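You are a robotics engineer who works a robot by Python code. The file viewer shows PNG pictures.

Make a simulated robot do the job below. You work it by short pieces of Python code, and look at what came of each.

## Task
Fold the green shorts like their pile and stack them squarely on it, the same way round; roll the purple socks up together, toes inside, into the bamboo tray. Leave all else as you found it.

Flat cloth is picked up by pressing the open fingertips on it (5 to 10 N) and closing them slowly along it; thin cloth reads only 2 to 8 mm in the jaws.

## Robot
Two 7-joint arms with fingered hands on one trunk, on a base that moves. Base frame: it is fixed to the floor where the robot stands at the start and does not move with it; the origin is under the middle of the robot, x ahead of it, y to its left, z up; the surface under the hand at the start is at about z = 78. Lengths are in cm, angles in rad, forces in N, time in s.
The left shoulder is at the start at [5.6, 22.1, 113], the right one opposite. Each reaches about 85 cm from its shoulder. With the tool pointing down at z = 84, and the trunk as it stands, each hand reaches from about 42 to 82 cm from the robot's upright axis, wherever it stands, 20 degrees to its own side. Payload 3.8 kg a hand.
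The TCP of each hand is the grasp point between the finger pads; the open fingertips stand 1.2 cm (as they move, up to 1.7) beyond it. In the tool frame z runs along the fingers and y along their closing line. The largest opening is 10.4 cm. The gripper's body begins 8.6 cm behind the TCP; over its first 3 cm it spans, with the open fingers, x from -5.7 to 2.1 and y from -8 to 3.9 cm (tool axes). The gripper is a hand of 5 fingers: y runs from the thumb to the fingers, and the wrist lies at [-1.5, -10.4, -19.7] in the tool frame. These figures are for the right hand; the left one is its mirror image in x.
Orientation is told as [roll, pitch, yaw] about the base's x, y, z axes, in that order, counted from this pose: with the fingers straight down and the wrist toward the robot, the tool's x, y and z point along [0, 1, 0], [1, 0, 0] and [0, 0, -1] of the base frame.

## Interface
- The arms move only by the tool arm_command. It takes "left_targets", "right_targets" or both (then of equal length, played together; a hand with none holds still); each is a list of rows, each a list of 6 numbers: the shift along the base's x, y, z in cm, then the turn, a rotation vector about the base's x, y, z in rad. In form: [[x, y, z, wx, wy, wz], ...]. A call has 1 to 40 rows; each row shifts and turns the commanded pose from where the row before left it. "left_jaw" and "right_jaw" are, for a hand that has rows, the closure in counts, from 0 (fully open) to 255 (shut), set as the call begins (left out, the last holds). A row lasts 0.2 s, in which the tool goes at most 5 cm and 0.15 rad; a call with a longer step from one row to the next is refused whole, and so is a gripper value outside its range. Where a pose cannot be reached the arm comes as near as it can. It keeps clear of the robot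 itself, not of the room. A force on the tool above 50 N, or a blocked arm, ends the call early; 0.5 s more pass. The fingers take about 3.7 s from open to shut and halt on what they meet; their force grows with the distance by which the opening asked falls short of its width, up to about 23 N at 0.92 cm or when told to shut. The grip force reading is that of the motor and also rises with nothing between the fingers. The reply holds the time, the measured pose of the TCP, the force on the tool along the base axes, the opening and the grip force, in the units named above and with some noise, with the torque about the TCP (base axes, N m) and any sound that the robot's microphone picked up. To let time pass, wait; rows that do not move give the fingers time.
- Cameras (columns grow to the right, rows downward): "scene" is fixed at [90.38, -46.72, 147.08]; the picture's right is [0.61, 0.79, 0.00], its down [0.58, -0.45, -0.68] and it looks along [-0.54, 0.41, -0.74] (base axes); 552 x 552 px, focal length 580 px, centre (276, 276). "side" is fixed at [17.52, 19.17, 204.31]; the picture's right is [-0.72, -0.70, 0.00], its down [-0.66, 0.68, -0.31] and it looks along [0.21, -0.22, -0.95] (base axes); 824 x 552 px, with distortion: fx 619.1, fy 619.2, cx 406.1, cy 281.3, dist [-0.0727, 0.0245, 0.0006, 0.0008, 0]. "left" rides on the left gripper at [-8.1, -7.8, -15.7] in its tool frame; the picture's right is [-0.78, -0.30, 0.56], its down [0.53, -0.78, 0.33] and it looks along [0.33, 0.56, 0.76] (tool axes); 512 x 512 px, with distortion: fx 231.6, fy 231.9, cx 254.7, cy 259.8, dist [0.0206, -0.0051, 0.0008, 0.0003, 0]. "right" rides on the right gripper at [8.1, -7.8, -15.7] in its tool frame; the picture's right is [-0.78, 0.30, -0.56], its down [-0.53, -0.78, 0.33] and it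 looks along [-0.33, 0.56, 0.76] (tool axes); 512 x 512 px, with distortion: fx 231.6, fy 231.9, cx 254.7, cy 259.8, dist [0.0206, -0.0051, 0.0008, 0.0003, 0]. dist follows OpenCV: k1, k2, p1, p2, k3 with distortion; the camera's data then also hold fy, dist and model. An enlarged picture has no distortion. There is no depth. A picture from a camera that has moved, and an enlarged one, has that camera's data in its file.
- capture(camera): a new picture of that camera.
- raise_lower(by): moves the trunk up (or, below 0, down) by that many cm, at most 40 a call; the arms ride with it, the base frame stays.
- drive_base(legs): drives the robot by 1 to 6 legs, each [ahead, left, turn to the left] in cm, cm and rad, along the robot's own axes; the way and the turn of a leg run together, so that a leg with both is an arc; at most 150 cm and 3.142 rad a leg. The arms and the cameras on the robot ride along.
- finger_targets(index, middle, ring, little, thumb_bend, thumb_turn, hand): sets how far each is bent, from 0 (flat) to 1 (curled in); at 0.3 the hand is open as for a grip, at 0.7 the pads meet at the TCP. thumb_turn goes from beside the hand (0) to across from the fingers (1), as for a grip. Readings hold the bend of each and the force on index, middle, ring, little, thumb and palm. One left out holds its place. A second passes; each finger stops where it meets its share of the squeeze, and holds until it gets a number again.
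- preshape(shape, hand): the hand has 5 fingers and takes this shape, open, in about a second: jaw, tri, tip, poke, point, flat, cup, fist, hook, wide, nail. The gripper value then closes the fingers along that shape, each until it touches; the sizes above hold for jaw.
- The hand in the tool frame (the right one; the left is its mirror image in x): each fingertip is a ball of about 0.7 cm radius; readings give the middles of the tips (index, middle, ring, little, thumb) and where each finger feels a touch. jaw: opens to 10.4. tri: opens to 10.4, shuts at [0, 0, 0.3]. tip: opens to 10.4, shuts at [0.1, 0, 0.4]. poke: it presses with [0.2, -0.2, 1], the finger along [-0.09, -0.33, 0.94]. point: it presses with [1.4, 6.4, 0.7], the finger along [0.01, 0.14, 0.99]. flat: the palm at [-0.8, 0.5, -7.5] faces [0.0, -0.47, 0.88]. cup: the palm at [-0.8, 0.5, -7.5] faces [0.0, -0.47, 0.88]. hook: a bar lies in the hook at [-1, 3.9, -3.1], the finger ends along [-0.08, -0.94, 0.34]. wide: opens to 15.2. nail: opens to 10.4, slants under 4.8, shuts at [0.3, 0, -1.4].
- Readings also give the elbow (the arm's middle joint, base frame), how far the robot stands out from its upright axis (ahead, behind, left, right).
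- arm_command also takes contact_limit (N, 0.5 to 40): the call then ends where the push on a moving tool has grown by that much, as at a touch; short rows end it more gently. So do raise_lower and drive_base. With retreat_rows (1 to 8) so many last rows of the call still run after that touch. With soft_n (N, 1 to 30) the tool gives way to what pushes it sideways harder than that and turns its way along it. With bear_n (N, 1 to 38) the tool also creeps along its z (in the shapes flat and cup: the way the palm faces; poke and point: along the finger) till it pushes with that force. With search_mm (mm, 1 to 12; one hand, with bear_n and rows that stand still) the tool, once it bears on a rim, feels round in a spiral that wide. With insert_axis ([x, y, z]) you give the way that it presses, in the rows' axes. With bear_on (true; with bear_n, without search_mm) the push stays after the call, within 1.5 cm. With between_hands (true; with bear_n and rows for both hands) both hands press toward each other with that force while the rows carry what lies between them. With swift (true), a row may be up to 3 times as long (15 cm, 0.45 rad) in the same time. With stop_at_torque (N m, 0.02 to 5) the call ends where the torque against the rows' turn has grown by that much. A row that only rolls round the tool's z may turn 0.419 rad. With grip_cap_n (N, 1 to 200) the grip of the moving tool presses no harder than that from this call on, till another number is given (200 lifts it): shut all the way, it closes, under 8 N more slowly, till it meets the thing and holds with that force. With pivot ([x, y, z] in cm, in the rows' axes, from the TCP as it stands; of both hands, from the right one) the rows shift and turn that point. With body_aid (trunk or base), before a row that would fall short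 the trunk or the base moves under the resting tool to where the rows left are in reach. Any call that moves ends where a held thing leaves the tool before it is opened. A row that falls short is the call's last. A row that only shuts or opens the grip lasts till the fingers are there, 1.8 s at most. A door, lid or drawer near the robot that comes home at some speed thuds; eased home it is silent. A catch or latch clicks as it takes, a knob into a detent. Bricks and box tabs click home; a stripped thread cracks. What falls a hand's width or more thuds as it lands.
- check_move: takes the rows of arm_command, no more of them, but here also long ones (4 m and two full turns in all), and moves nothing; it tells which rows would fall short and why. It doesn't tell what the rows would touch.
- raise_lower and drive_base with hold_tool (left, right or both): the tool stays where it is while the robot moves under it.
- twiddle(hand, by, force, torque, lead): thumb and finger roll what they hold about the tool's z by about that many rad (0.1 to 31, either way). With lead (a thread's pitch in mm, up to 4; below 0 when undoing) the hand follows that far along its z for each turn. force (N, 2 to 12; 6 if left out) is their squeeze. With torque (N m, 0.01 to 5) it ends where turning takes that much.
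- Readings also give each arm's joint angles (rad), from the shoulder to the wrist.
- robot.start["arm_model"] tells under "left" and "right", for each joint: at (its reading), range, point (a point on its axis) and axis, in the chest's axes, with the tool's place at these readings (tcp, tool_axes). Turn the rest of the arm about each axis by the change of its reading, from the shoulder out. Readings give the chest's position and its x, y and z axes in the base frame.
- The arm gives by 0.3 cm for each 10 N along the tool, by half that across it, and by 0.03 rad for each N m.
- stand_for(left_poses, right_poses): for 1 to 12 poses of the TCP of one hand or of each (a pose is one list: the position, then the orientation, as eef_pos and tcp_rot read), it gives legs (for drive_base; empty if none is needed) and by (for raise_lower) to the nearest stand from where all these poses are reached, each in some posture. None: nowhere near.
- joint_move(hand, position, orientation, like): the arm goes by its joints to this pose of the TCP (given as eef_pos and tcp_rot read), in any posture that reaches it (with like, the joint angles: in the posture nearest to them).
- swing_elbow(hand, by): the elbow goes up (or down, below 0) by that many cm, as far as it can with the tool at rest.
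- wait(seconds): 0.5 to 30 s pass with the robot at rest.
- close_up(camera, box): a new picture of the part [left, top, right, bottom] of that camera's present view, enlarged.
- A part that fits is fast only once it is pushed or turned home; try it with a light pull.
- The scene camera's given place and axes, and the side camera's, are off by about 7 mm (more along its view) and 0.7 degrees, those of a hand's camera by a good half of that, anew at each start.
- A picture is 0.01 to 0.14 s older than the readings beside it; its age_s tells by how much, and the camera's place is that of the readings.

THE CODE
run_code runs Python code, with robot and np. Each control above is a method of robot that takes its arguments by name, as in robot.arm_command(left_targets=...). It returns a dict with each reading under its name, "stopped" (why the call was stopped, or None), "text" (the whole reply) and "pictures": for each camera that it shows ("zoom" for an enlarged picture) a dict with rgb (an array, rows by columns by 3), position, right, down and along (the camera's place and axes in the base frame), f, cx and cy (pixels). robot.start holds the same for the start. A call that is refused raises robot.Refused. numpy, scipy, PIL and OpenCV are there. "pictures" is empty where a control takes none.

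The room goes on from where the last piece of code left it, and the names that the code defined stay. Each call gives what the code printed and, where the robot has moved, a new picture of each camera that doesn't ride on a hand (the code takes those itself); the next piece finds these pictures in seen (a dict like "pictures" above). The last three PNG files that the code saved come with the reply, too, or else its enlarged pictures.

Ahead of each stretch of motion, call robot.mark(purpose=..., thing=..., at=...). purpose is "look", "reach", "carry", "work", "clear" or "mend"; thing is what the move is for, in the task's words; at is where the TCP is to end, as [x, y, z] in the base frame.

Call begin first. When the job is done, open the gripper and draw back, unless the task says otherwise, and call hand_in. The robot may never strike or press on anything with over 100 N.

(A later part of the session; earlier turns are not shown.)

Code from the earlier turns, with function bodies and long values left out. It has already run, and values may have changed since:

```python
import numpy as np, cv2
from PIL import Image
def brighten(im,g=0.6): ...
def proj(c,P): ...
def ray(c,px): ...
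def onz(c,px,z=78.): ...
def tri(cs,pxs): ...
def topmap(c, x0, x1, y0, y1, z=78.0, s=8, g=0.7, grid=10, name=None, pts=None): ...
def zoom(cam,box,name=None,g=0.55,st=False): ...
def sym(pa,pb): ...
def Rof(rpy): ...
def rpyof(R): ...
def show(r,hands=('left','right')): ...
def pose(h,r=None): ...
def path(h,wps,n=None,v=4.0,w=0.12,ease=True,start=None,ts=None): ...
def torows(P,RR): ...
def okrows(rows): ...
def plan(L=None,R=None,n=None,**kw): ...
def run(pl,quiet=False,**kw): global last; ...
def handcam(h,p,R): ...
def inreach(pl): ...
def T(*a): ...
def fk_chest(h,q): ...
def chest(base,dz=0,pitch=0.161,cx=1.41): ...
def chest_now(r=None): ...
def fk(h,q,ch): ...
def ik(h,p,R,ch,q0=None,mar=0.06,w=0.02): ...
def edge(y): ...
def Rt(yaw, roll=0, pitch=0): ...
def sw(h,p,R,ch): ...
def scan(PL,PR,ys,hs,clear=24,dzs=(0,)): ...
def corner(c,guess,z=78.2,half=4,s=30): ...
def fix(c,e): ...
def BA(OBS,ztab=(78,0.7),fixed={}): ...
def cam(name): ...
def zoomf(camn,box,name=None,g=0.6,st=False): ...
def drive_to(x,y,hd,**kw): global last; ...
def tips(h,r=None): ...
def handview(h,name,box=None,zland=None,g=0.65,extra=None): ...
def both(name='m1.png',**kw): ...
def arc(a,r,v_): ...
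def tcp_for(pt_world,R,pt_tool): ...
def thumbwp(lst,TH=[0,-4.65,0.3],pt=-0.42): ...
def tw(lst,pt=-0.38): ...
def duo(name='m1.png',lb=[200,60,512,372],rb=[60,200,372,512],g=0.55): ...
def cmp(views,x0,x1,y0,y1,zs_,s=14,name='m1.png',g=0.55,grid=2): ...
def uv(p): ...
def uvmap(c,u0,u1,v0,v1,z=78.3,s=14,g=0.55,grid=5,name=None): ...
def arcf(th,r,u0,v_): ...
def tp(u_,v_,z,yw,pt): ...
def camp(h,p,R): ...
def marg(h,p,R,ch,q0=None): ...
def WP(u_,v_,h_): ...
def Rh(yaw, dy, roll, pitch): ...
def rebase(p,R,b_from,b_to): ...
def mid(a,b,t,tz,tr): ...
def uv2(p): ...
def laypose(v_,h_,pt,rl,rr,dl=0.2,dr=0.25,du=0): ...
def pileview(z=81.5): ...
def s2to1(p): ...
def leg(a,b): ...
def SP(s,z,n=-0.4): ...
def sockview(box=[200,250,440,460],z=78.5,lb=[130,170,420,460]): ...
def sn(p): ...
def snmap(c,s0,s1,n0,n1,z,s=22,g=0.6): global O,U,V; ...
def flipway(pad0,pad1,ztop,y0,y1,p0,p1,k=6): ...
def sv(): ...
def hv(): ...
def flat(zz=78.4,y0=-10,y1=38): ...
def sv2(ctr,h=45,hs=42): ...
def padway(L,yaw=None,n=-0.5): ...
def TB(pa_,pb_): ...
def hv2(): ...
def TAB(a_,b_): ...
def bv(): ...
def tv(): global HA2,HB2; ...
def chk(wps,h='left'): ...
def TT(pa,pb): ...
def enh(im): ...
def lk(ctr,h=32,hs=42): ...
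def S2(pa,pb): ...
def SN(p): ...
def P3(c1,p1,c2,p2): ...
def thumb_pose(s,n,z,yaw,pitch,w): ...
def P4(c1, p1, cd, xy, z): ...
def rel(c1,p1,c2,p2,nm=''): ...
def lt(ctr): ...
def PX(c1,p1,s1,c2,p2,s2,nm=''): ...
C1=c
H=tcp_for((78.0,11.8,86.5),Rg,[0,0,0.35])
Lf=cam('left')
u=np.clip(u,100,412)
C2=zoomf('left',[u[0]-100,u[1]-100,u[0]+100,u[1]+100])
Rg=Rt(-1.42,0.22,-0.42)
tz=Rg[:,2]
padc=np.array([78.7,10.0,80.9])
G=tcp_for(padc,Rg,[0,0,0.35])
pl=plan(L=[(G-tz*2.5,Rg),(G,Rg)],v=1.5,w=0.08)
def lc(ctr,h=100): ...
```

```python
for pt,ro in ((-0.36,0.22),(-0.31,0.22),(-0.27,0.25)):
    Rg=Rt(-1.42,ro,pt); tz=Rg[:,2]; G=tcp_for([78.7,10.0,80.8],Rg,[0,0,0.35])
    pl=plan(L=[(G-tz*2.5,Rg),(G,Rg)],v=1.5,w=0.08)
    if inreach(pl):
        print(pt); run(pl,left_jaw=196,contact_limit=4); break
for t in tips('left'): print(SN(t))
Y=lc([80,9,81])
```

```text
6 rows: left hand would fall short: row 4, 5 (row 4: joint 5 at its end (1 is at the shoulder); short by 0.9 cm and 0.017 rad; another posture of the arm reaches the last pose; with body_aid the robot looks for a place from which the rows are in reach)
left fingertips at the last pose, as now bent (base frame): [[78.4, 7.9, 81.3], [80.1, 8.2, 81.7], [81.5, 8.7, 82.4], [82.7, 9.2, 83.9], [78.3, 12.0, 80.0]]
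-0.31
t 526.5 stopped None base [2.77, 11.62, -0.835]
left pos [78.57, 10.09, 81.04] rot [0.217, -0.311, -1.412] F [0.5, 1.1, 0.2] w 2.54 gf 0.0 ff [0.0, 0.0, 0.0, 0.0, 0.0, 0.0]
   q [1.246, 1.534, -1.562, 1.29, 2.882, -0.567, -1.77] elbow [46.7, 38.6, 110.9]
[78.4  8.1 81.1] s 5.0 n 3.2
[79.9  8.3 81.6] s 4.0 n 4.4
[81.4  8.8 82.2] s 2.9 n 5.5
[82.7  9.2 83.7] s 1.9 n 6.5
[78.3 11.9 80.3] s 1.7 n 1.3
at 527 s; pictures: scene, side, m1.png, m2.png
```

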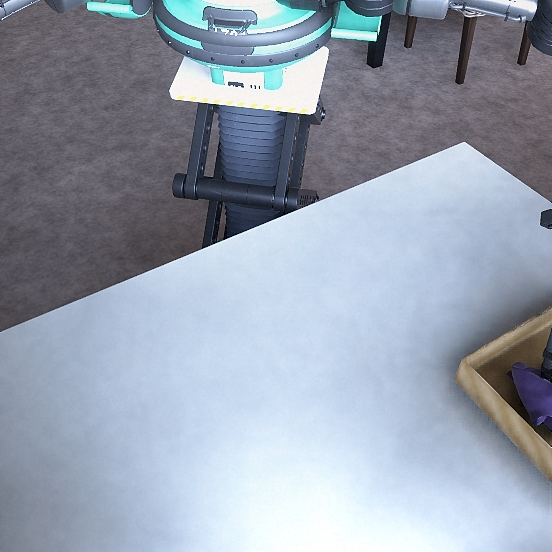

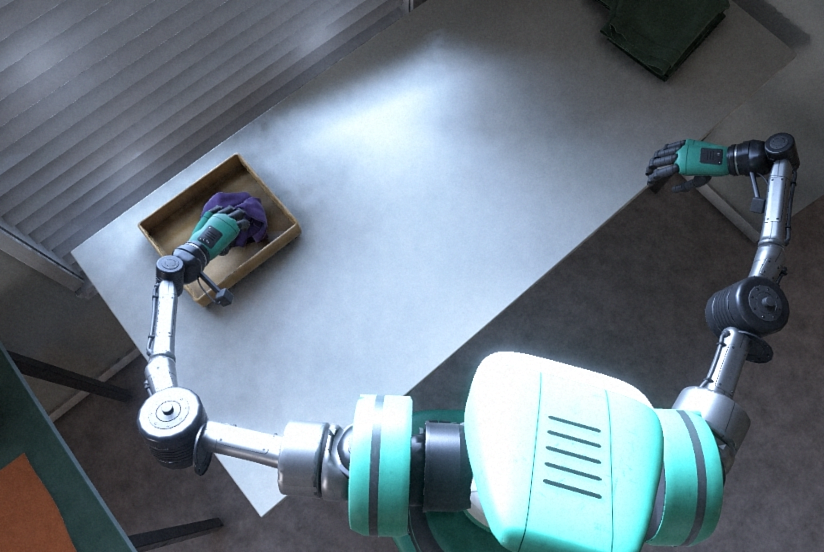

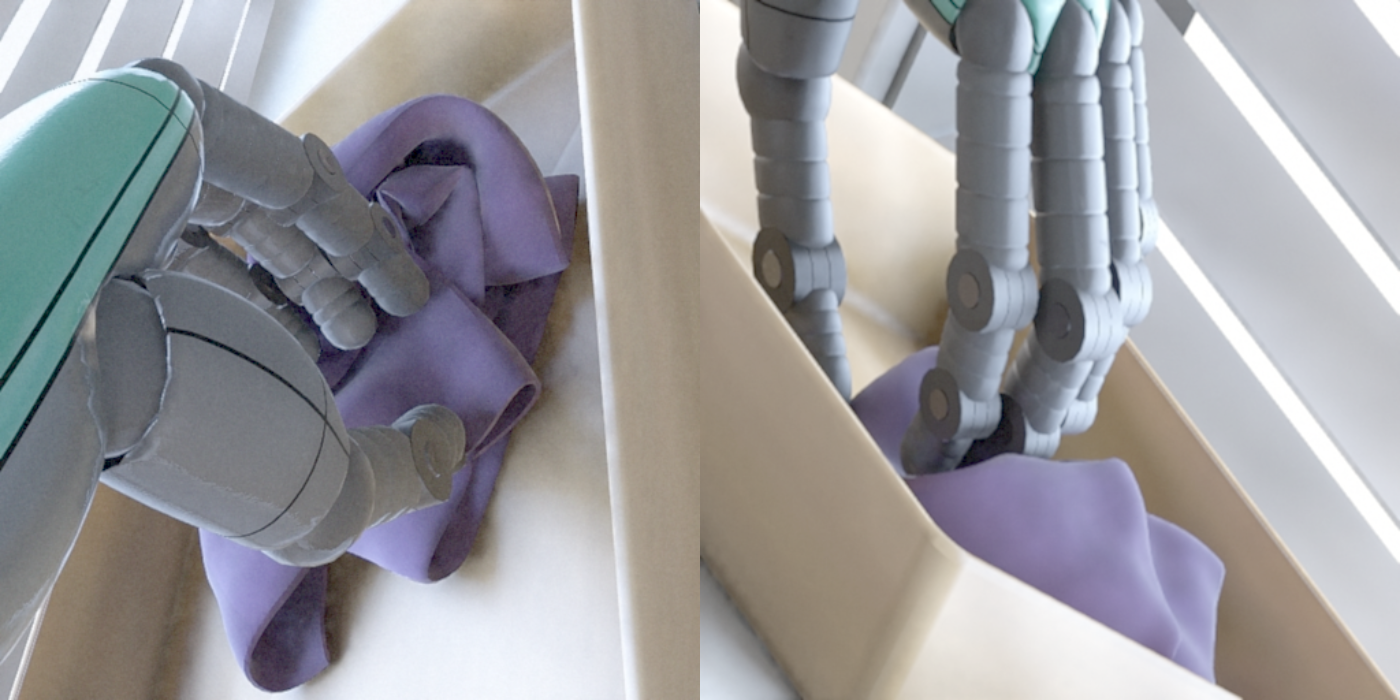

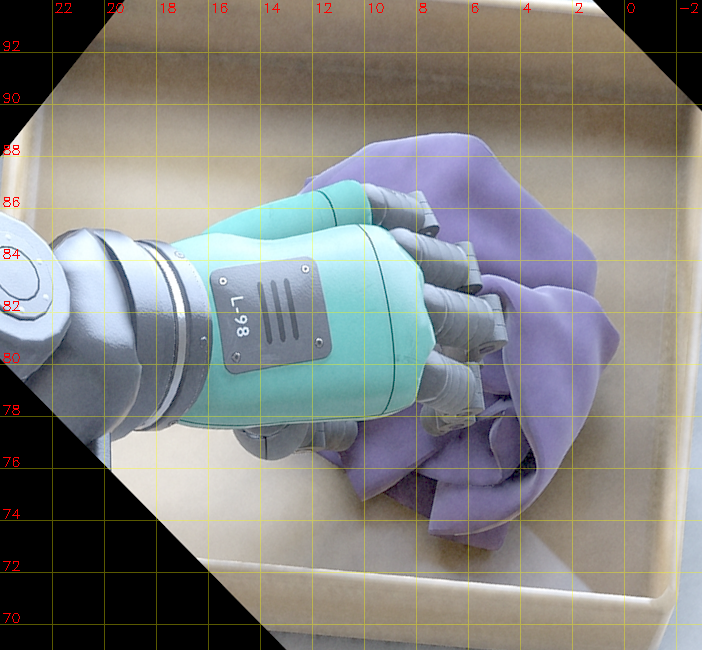

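```python
r=robot.arm_command(left_targets=[[0,0.05,-0.2,0,0,0],[0,0.05,-0.15,0,0,0]]+[[0.]*6]*4,left_jaw=255); last=r; show(r,['left'])
p,R_=pose('left')
pl=plan(L=[(p+[0.1,-0.3,3.2],Rt(-1.45,0.2,-0.2))],v=1.2,w=0.06)
if inreach(pl): run(pl)
Y=lc([80,9,81])
```

```text
t 528.4 stopped None base [2.77, 11.62, -0.835]
left pos [78.54, 10.26, 80.7] rot [0.211, -0.314, -1.403] F [0.3, 0.8, 0.6] w 0.0 gf 15.9 ff [0.0, 0.0, 0.0, 0.1, 0.0, 0.0]
   q [0.988, 1.531, -1.306, 1.285, 2.882, -0.567, -1.77] elbow [46.69, 38.61, 110.6]
t 529.8 stopped None base [2.77, 11.62, -0.835]
left pos [78.67, 9.99, 83.86] rot [0.199, -0.204, -1.45] F [0.1, 0.5, 0.0] w 0.0 gf 23.4 ff [0.0, 0.0, 0.1, 0.0, 0.0, 0.0]
   q [1.093, 1.532, -1.255, 1.293, 2.477, -0.684, -1.433] elbow [46.81, 38.39, 111.08]
at 530 s; pictures: scene, side, m1.png, m2.png
```

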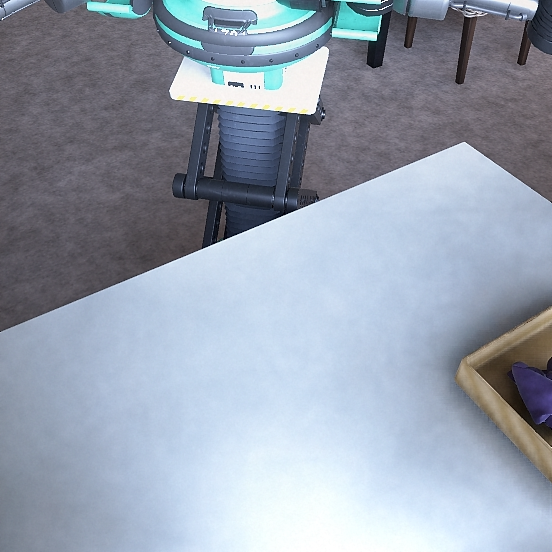

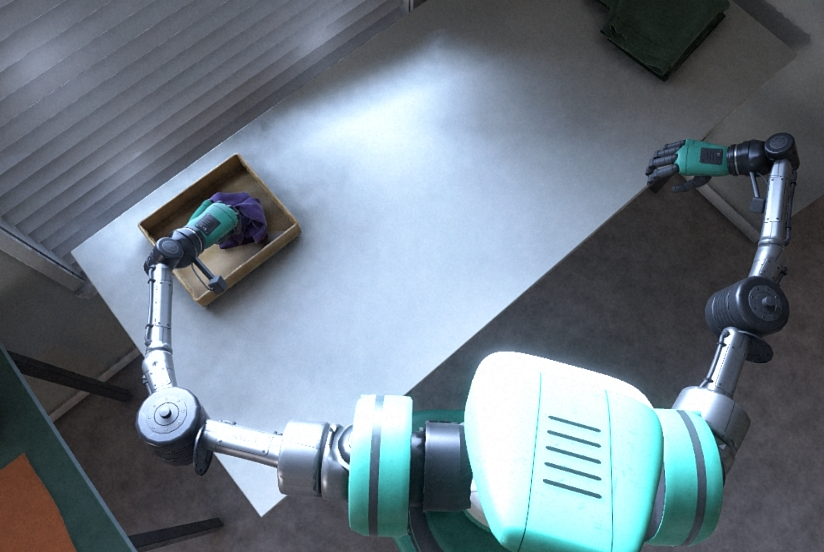

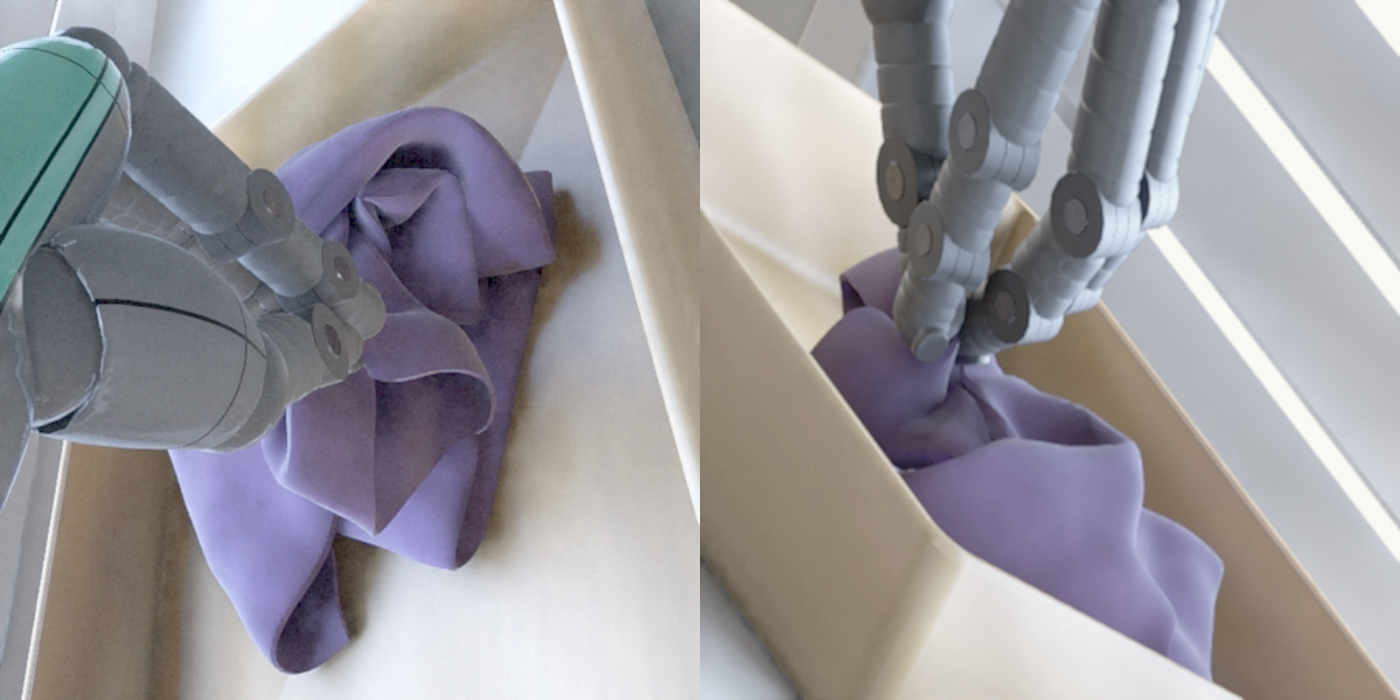

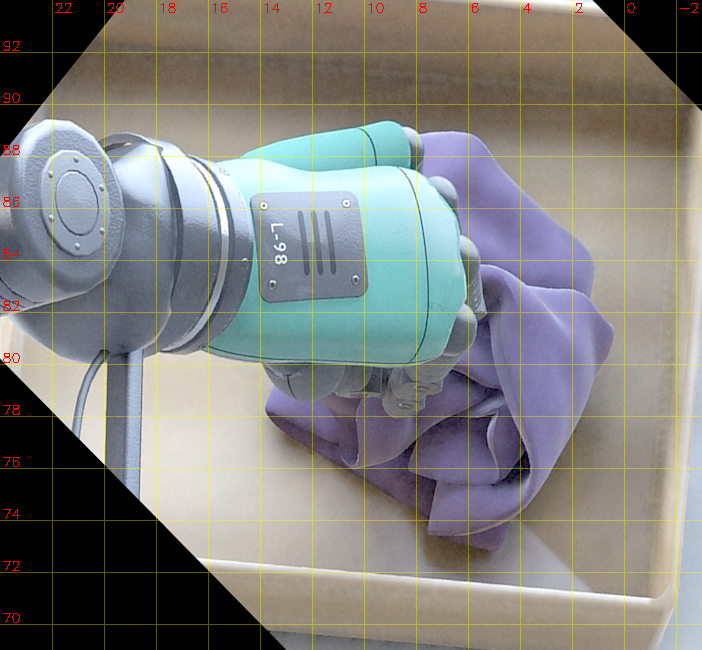

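```python
W=[((79.8,9.8,87.2),Rt(-1.62,0.16,-0.12)),((81.2,10.3,89.3),Rt(-1.8,0.12,-0.05))]
robot.mark(purpose='mend',thing='purple socks',at=[81.2,10.3,89.3])
pl=plan(L=W,v=1.2,w=0.07)
if inreach(pl): run(pl)
Y=lc([80,8,83],h=110)
```

```text
t 532.8 stopped None base [2.77, 11.62, -0.835]
left pos [81.2, 10.35, 89.25] rot [0.119, -0.045, -1.805] F [0.0, -0.5, 0.0] w 0.0 gf 22.4 ff [0.0, 0.0, 0.0, 0.1, 0.0, 0.0]
   q [1.412, 1.182, -1.154, 0.7, 2.091, -1.403, -1.581] elbow [51.0, 29.29, 109.6]
at 533 s; pictures: scene, side, m1.png, m2.png
```

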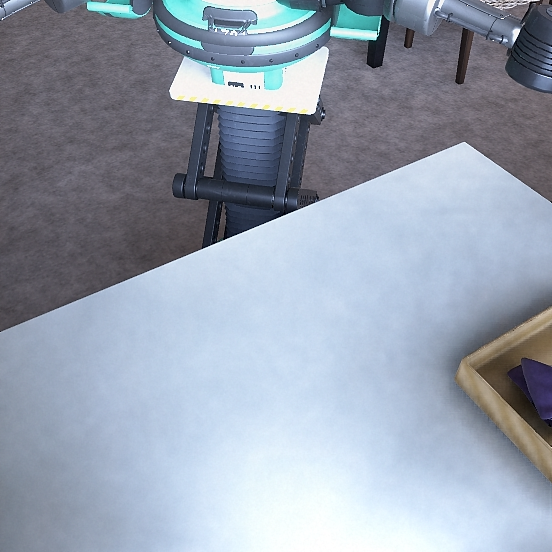

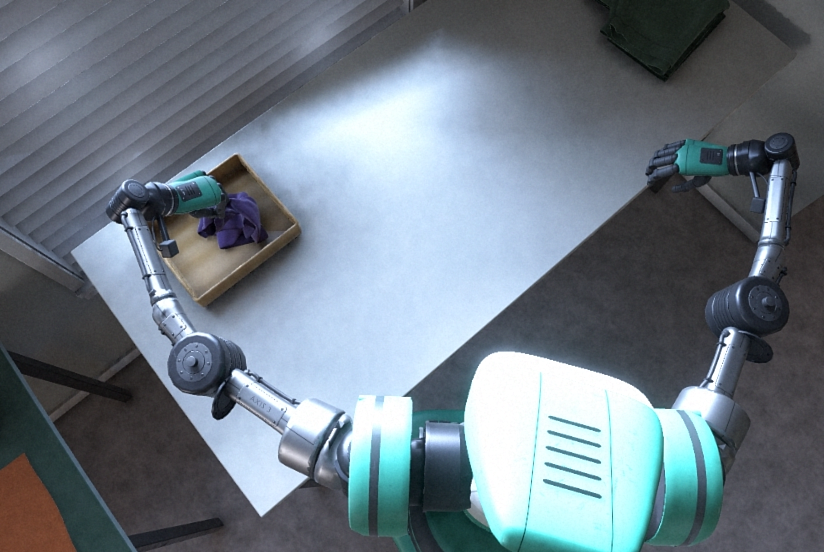

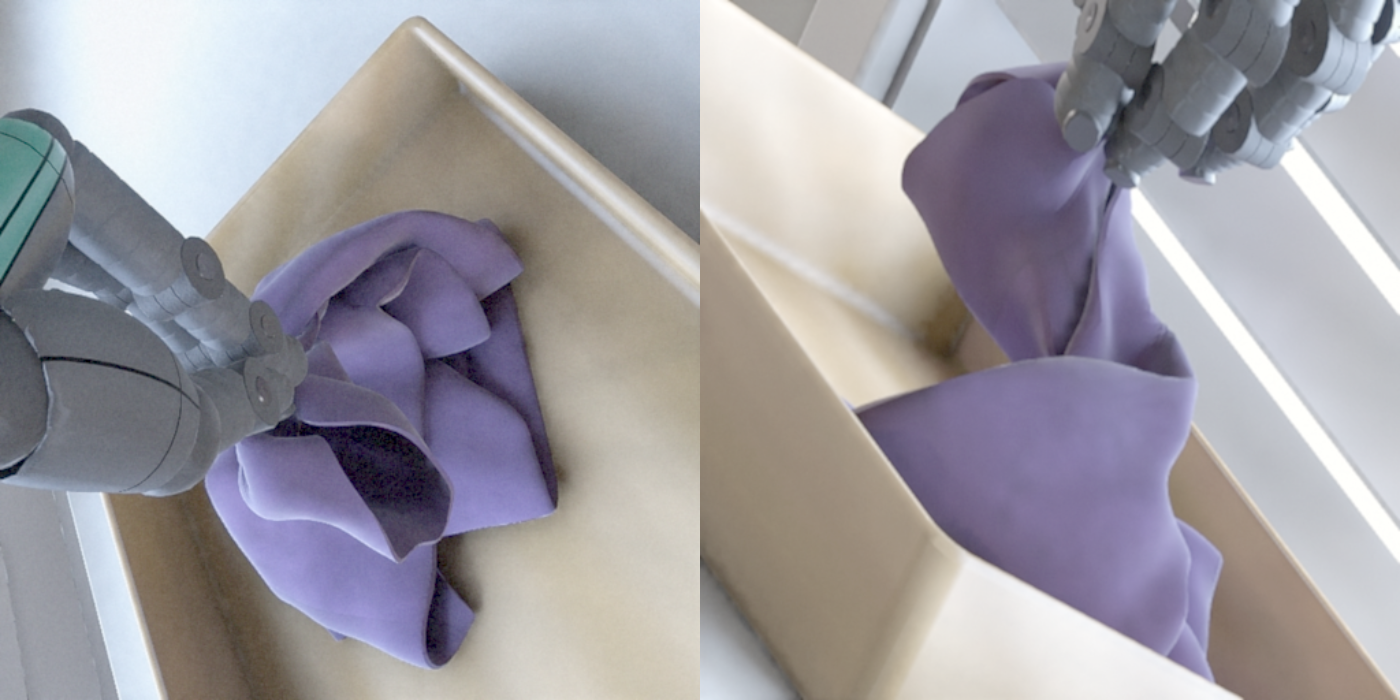

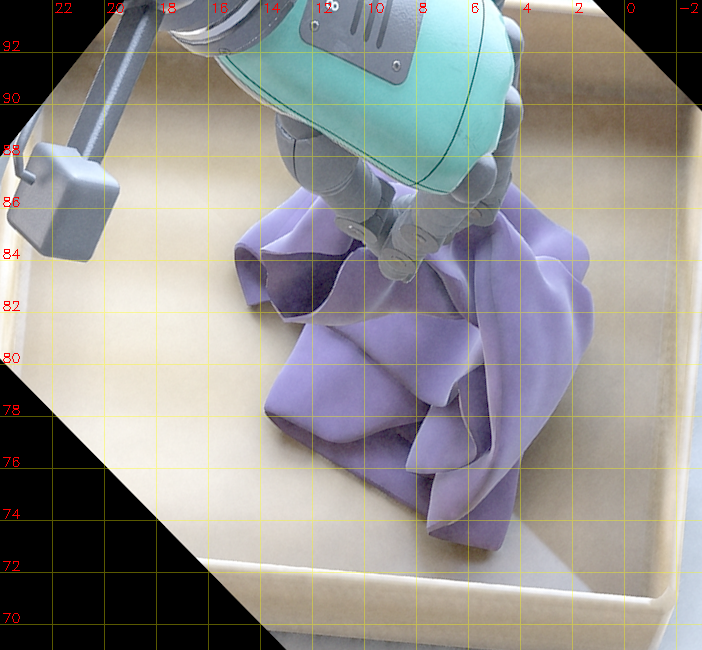

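```python
W=[((80.5,9.5,97),Rt(-1.7,0.1,-0.1)),((78.5,9,106),Rt(-1.55,0.1,-0.2))]
W2=[((76,9,114),Rt(-1.4,0.1,-0.3)),((72,8,121),Rt(-1.3,0.1,-0.4)),((58,-8,121),Rt(-1.4,0.0,-0.4)),((51,-24,117),Rt(-1.5,0,-0.3)),((50,-5,100),Rt(-1.6,0,-0.15)),((50,14,81),Rt(-1.7,0,-0.1))]
print(chk(W+W2))
robot.mark(purpose='mend',thing='purple socks',at=[78.5,9,106])
pl=plan(L=W,v=2.0,w=0.08)
if inreach(pl): run(pl)
def lh(ctr,hr=45):
    Lf=cam('left'); Rf=cam('right'); u=np.clip(proj(Rf,np.array(ctr,float)),hr,512-hr); b=zoomf('right',[u[0]-hr,u[1]-hr,u[0]+hr,u[1]+hr])
    Image.fromarray(np.hstack([cv2.resize(brighten(Lf['rgb'],0.55),(700,700)),cv2.resize(brighten(b['rgb'],0.5),(700,700))])).save('m1.png')
    return Lf,b
Y=lh([79,9,93],50)
d=zoomf('side',[120,120,330,300]); Image.fromarray(brighten(d['rgb'],0.5)).save('m2.png')
```

```text
every row is in reach
left fingertips at the last pose, as now bent (base frame): [[49.1, 13.6, 80.7], [50.6, 13.5, 80.5], [52.6, 13.6, 81.0], [54.2, 13.4, 82.2], [49.8, 14.1, 80.8]]
t 536.1 stopped None base [2.77, 11.62, -0.835]
left pos [78.46, 8.91, 106.0] rot [0.103, -0.203, -1.546] F [0.0, 0.4, -0.3] w 0.0 gf 22.8 ff [0.1, 0.0, 0.0, 0.0, 0.0, 0.0]
   q [1.552, 1.412, -0.998, 1.119, 2.035, -1.367, -1.026] elbow [48.7, 35.4, 112.99]
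at 537 s; pictures: scene, side, m1.png, m2.png
```

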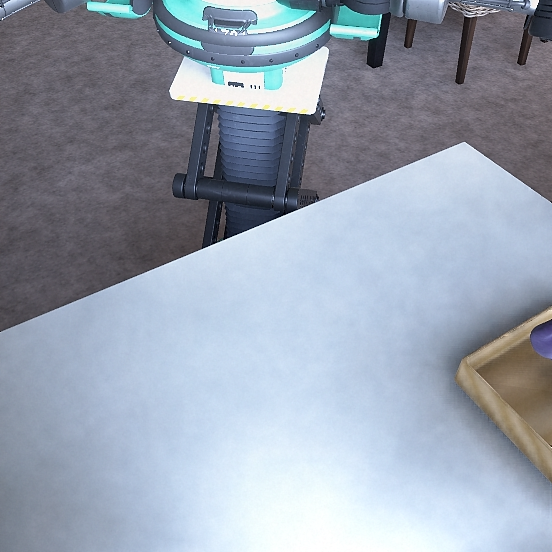

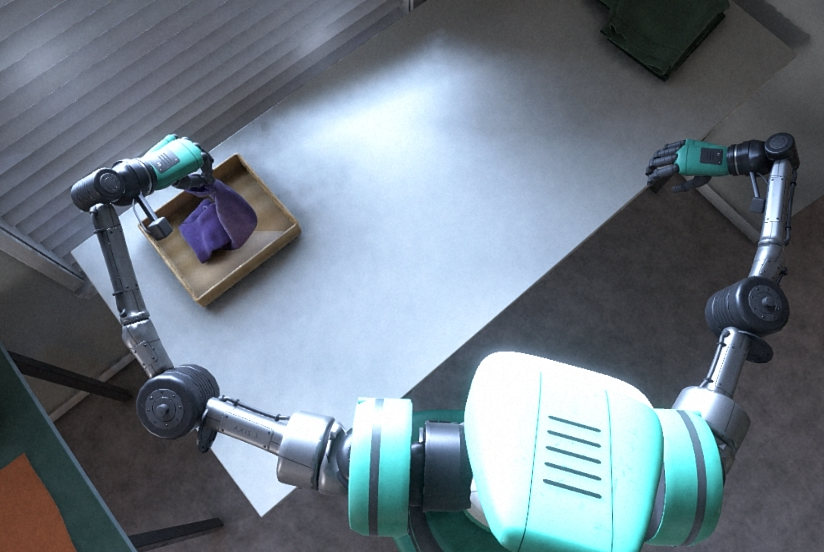

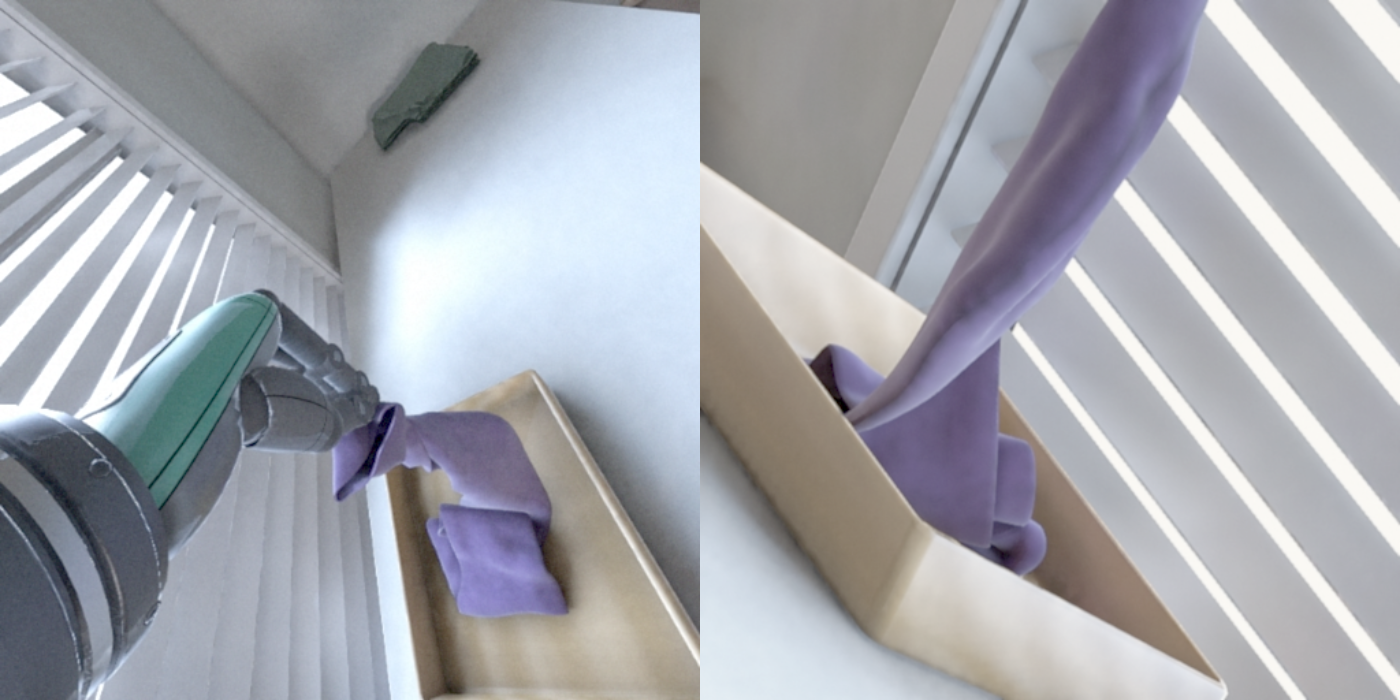

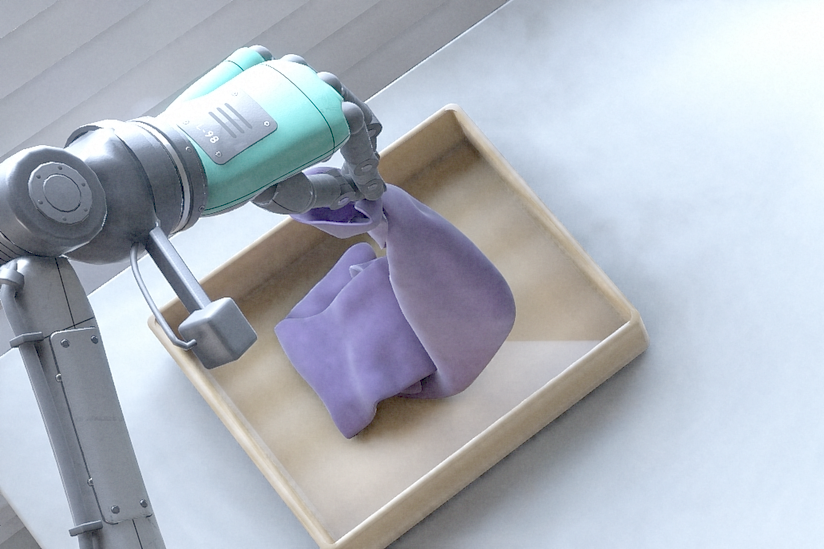

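```python
W=[((77.5,9.5,114),Rt(-1.45,0.1,-0.3)),((76,10,122.5),Rt(-1.35,0.1,-0.4))]
robot.mark(purpose='mend',thing='purple socks',at=[76,10,122.5])
pl=plan(L=W,v=2.0,w=0.08)
if inreach(pl): run(pl)
Y=lh([77,9,101],68)
d=zoomf('side',[100,100,330,310]); Image.fromarray(brighten(d['rgb'],0.5)).save('m2.png')
```

```text
t 540.0 stopped None base [2.77, 11.62, -0.835]
left pos [76.0, 10.09, 122.56] rot [0.103, -0.396, -1.356] F [0.1, 0.8, -0.4] w 0.0 gf 22.5 ff [0.1, 0.1, 0.0, 0.1, 0.0, 0.0]
   q [1.829, 1.405, -0.853, 1.182, 1.874, -1.461, -0.661] elbow [48.4, 35.71, 115.41]
at 541 s; pictures: scene, side, m1.png, m2.png
```

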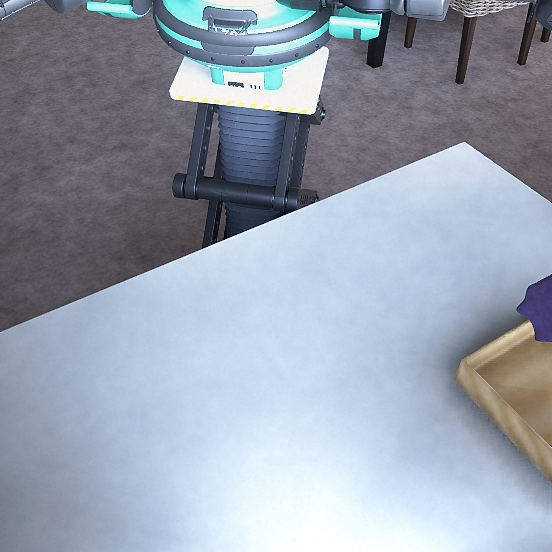

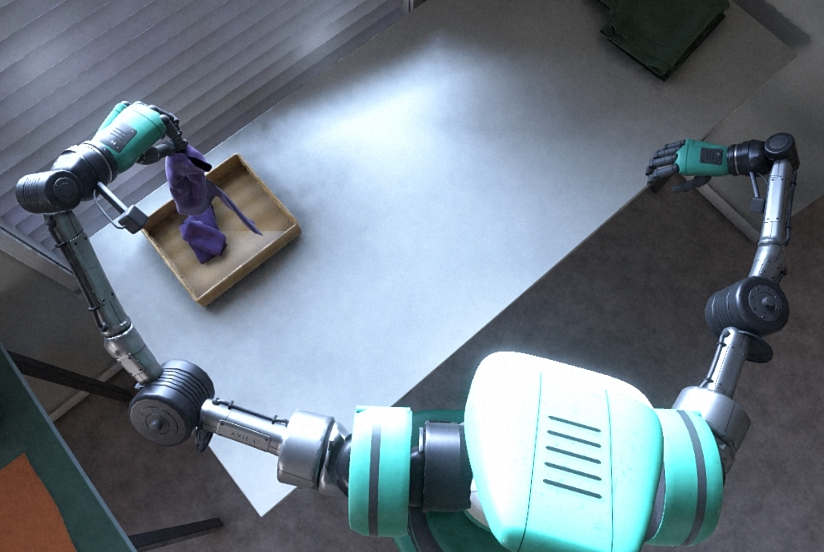

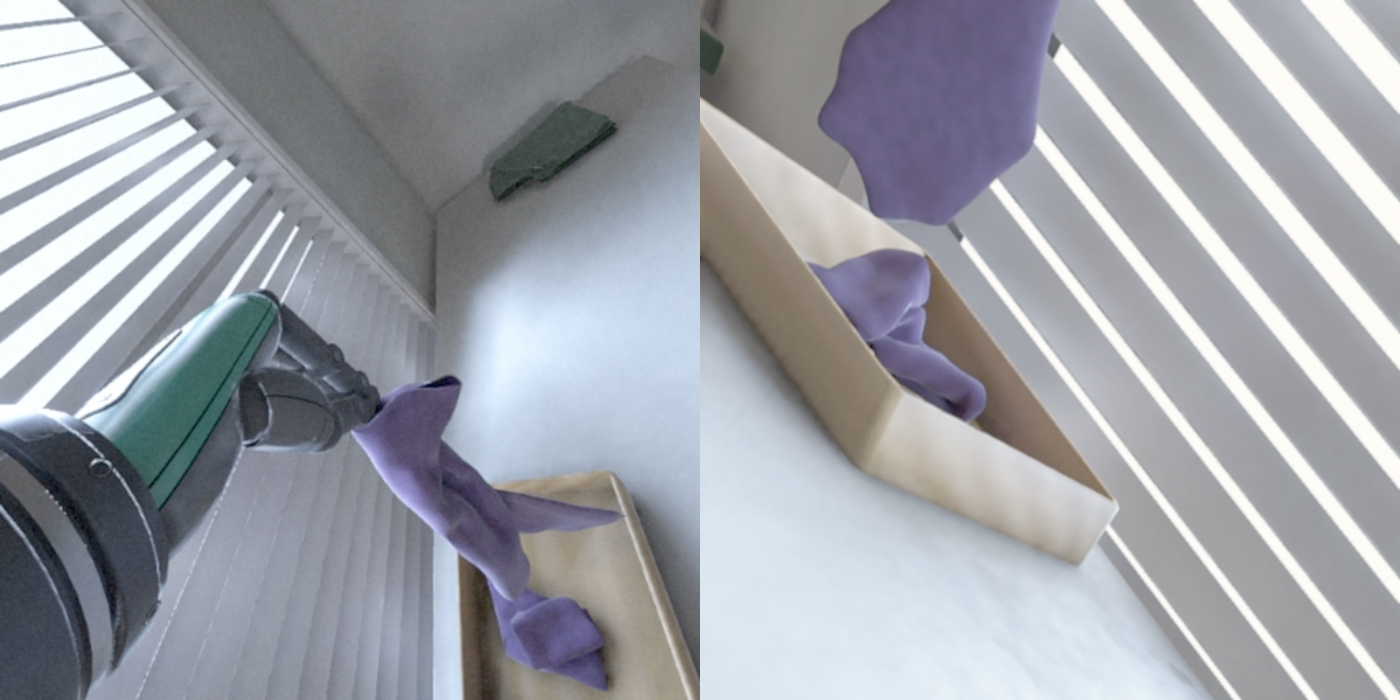

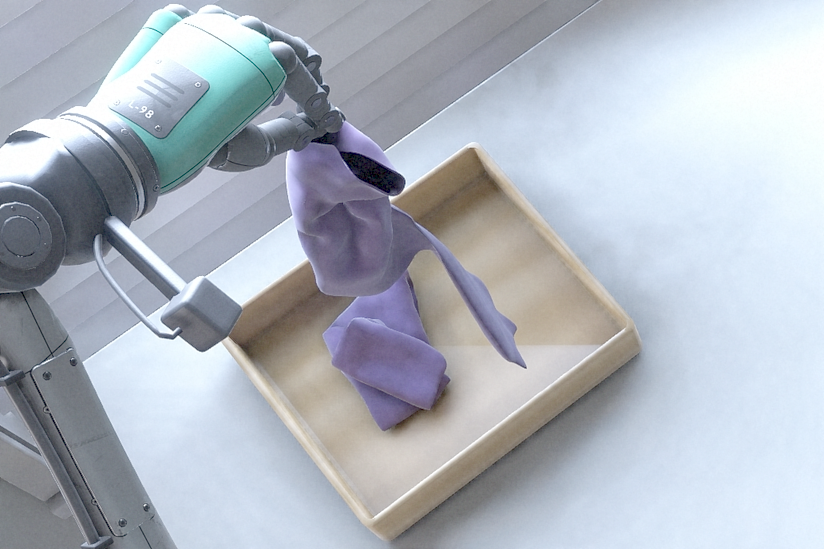

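```python
Rf=cam('right'); print(proj(Rf,np.array([76,10,122.])),proj(Rf,np.array([76,10,84.])))
u=proj(Rf,np.array([76,9,103.])); u=np.clip(u,85,427); b=zoomf('right',[u[0]-85,u[1]-85,u[0]+85,u[1]+85])
c=zoomf('left',[230,250,480,500]); d=zoomf('side',[150,120,290,260])
Image.fromarray(np.hstack([cv2.resize(brighten(c['rgb'],0.5),(700,700)),cv2.resize(brighten(b['rgb'],0.5),(700,700))])).save('m1.png')
Image.fromarray(cv2.resize(brighten(d['rgb'],0.5),(700,700))).save('m2.png')
```

```text
[ 293.58740161 -137.14632396] [207.62506209  51.15640834]
at 545 s; pictures: m1.png, m2.png
```

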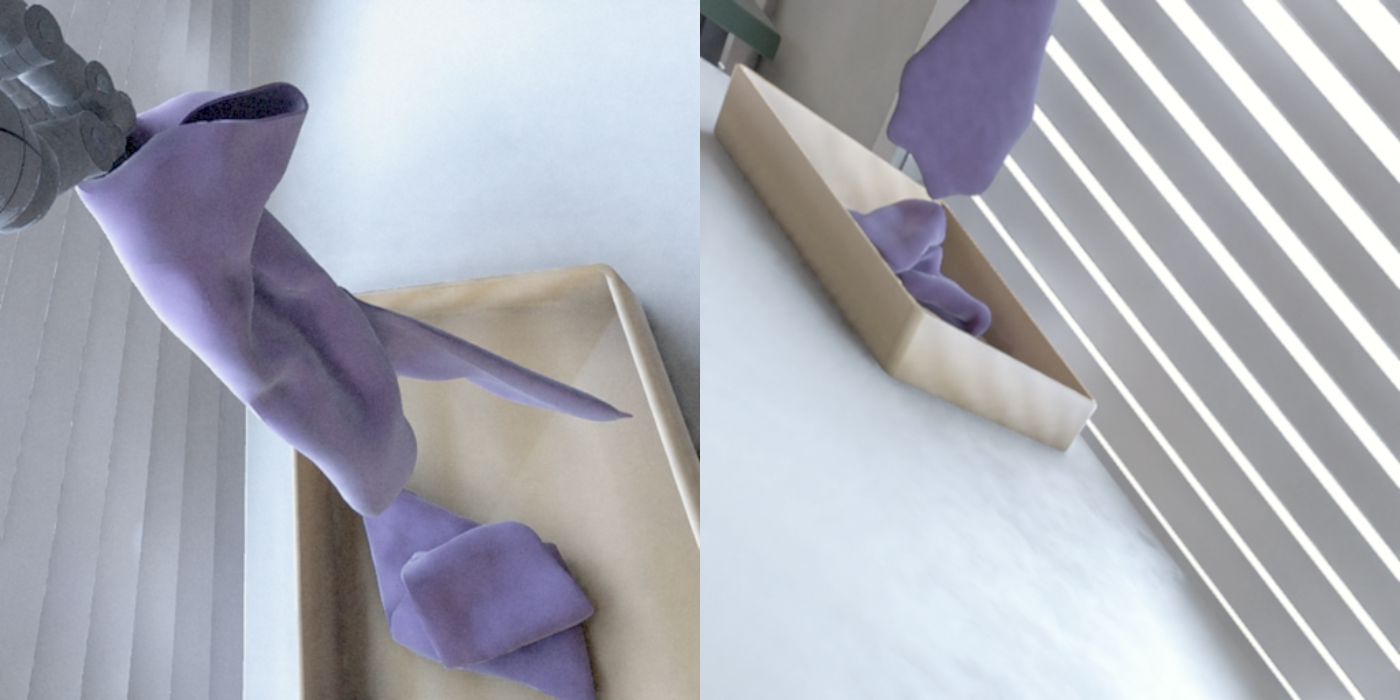

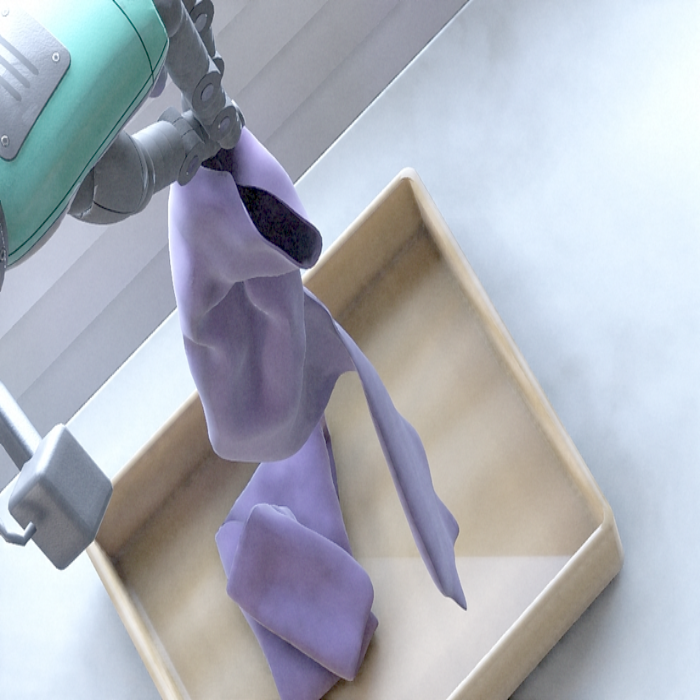

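```python
print(d['rgb'].shape)
def PY(c1,p1,c2,p2,nm=''):
    s1=np.array(c1['rgb'].shape[1::-1])/700; s2=np.array(c2['rgb'].shape[1::-1])/700
    p,e=T(c1,np.array(p1,float)*s1,c2,np.array(p2,float)*s2); print(nm,p,e)
PY(c,(632,415),d,(465,608),'toe corner -x'); PY(c,(632,415),b,(888-700,130),'toe corner -x (right)'); PY(d,(465,608),b,(888-700,130),'toe corner -x (side/right)')
PY(d,(458,535),b,(930-700,195),'horn1'); PY(d,(458,535),b,(982-700,192),'horn2')
PY(c,(372,514),d,(218,458),'heel a'); PY(c,(410,470),d,(290,452),'heel b'); PY(c,(305,100),d,(318,255),'cuff far'); PY(c,(340,288),d,(305,287),'instep')
PY(c,(398,377),d,(345,372),'sole edge')
Sc=cam('scene'); a=zoomf('scene',[452,240,552,380]); Image.fromarray(brighten(a['rgb'],0.6)).save('m1.png')
```

```text
(549, 824, 3)
toe corner -x [70.9  8.6 88.3] [[-4.0, -3.0], [-1.0, 5.0]]
toe corner -x (right) [70.8  8.8 88. ] [[-0.0, -0.0], [-0.0, -0.0]]
toe corner -x (side/right) [70.9  8.5 88.1] [[1.0, 5.0], [3.0, 1.0]]
horn1 [74.4  6.5 86.7] [[0.0, 2.0], [1.0, 0.0]]
horn2 [75.1  5.4 88.4] [[-1.0, -33.0], [-17.0, -6.0]]
heel a [ 78.2  15.3 102.7] [[-2.0, -2.0], [0.0, 2.0]]
heel b [79.5 12.1 95.6] [[-5.0, -4.0], [0.0, 7.0]]
cuff far [ 70.8   8.2 118.4] [[-2.0, -0.0], [1.0, 2.0]]
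instep [ 76.4   8.4 107.7] [[-13.0, -5.0], [7.0, 16.0]]
sole edge [79.4  7.9 95.7] [[-9.0, -6.0], [3.0, 13.0]]
at 546 s; pictures: m1.png
```

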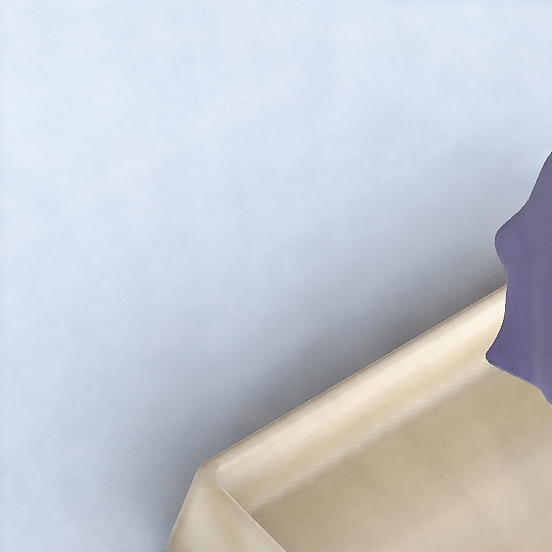

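```python
W=[((68,2,122.5),Rt(-1.3,0.05,-0.4)),((56,-15,120),Rt(-1.2,0,-0.4)),((52.5,-23,115.5),Rt(-1.2,0,-0.35))]
robot.mark(purpose='mend',thing='purple sock',at=[52.5,-23,115.5])
pl=plan(L=W,v=2.6,w=0.08)
if inreach(pl): run(pl)
def lv(ctr,hs=130,hr=110):
    ctr=np.array(ctr,float)
    Sc=cam('scene'); u=np.clip(proj(Sc,ctr),hs,552-hs); a=zoomf('scene',[u[0]-hs,u[1]-hs,u[0]+hs,u[1]+hs])
    Rf=cam('right'); u=np.clip(proj(Rf,ctr),hr,512-hr); b=zoomf('right',[u[0]-hr,u[1]-hr,u[0]+hr,u[1]+hr])
    Image.fromarray(np.hstack([cv2.resize(brighten(a['rgb'],0.65),(700,700)),cv2.resize(brighten(b['rgb'],0.5),(700,700))])).save('m1.png')
    c=zoomf('left',[190,190,490,490]); S=cam('side'); u=proj(S,ctr); d=zoomf('side',[u[0]-150,u[1]-100,u[0]+150,u[1]+100])
    Image.fromarray(np.hstack([cv2.resize(brighten(c['rgb'],0.5),(560,560)),cv2.resize(brighten(d['rgb'],0.5),(840,560))])).save('m2.png')
    return a,b,c,d
robot_t=last['clock']
Z=lv([52,-23,97],hs=150)
```

```text
t 550.3 stopped None base [2.77, 11.62, -0.835]
left pos [52.51, -23.06, 115.41] rot [0.0, -0.356, -1.201] F [0.2, 1.0, 0.0] w 0.0 gf 23.1 ff [0.0, 0.1, 0.0, 0.1, 0.1, 0.0]
   q [1.803, 0.937, -1.134, 1.862, 1.215, -1.178, 0.593] elbow [52.09, 22.08, 115.31]
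at 552 s; pictures: scene, side, m1.png, m2.png
```

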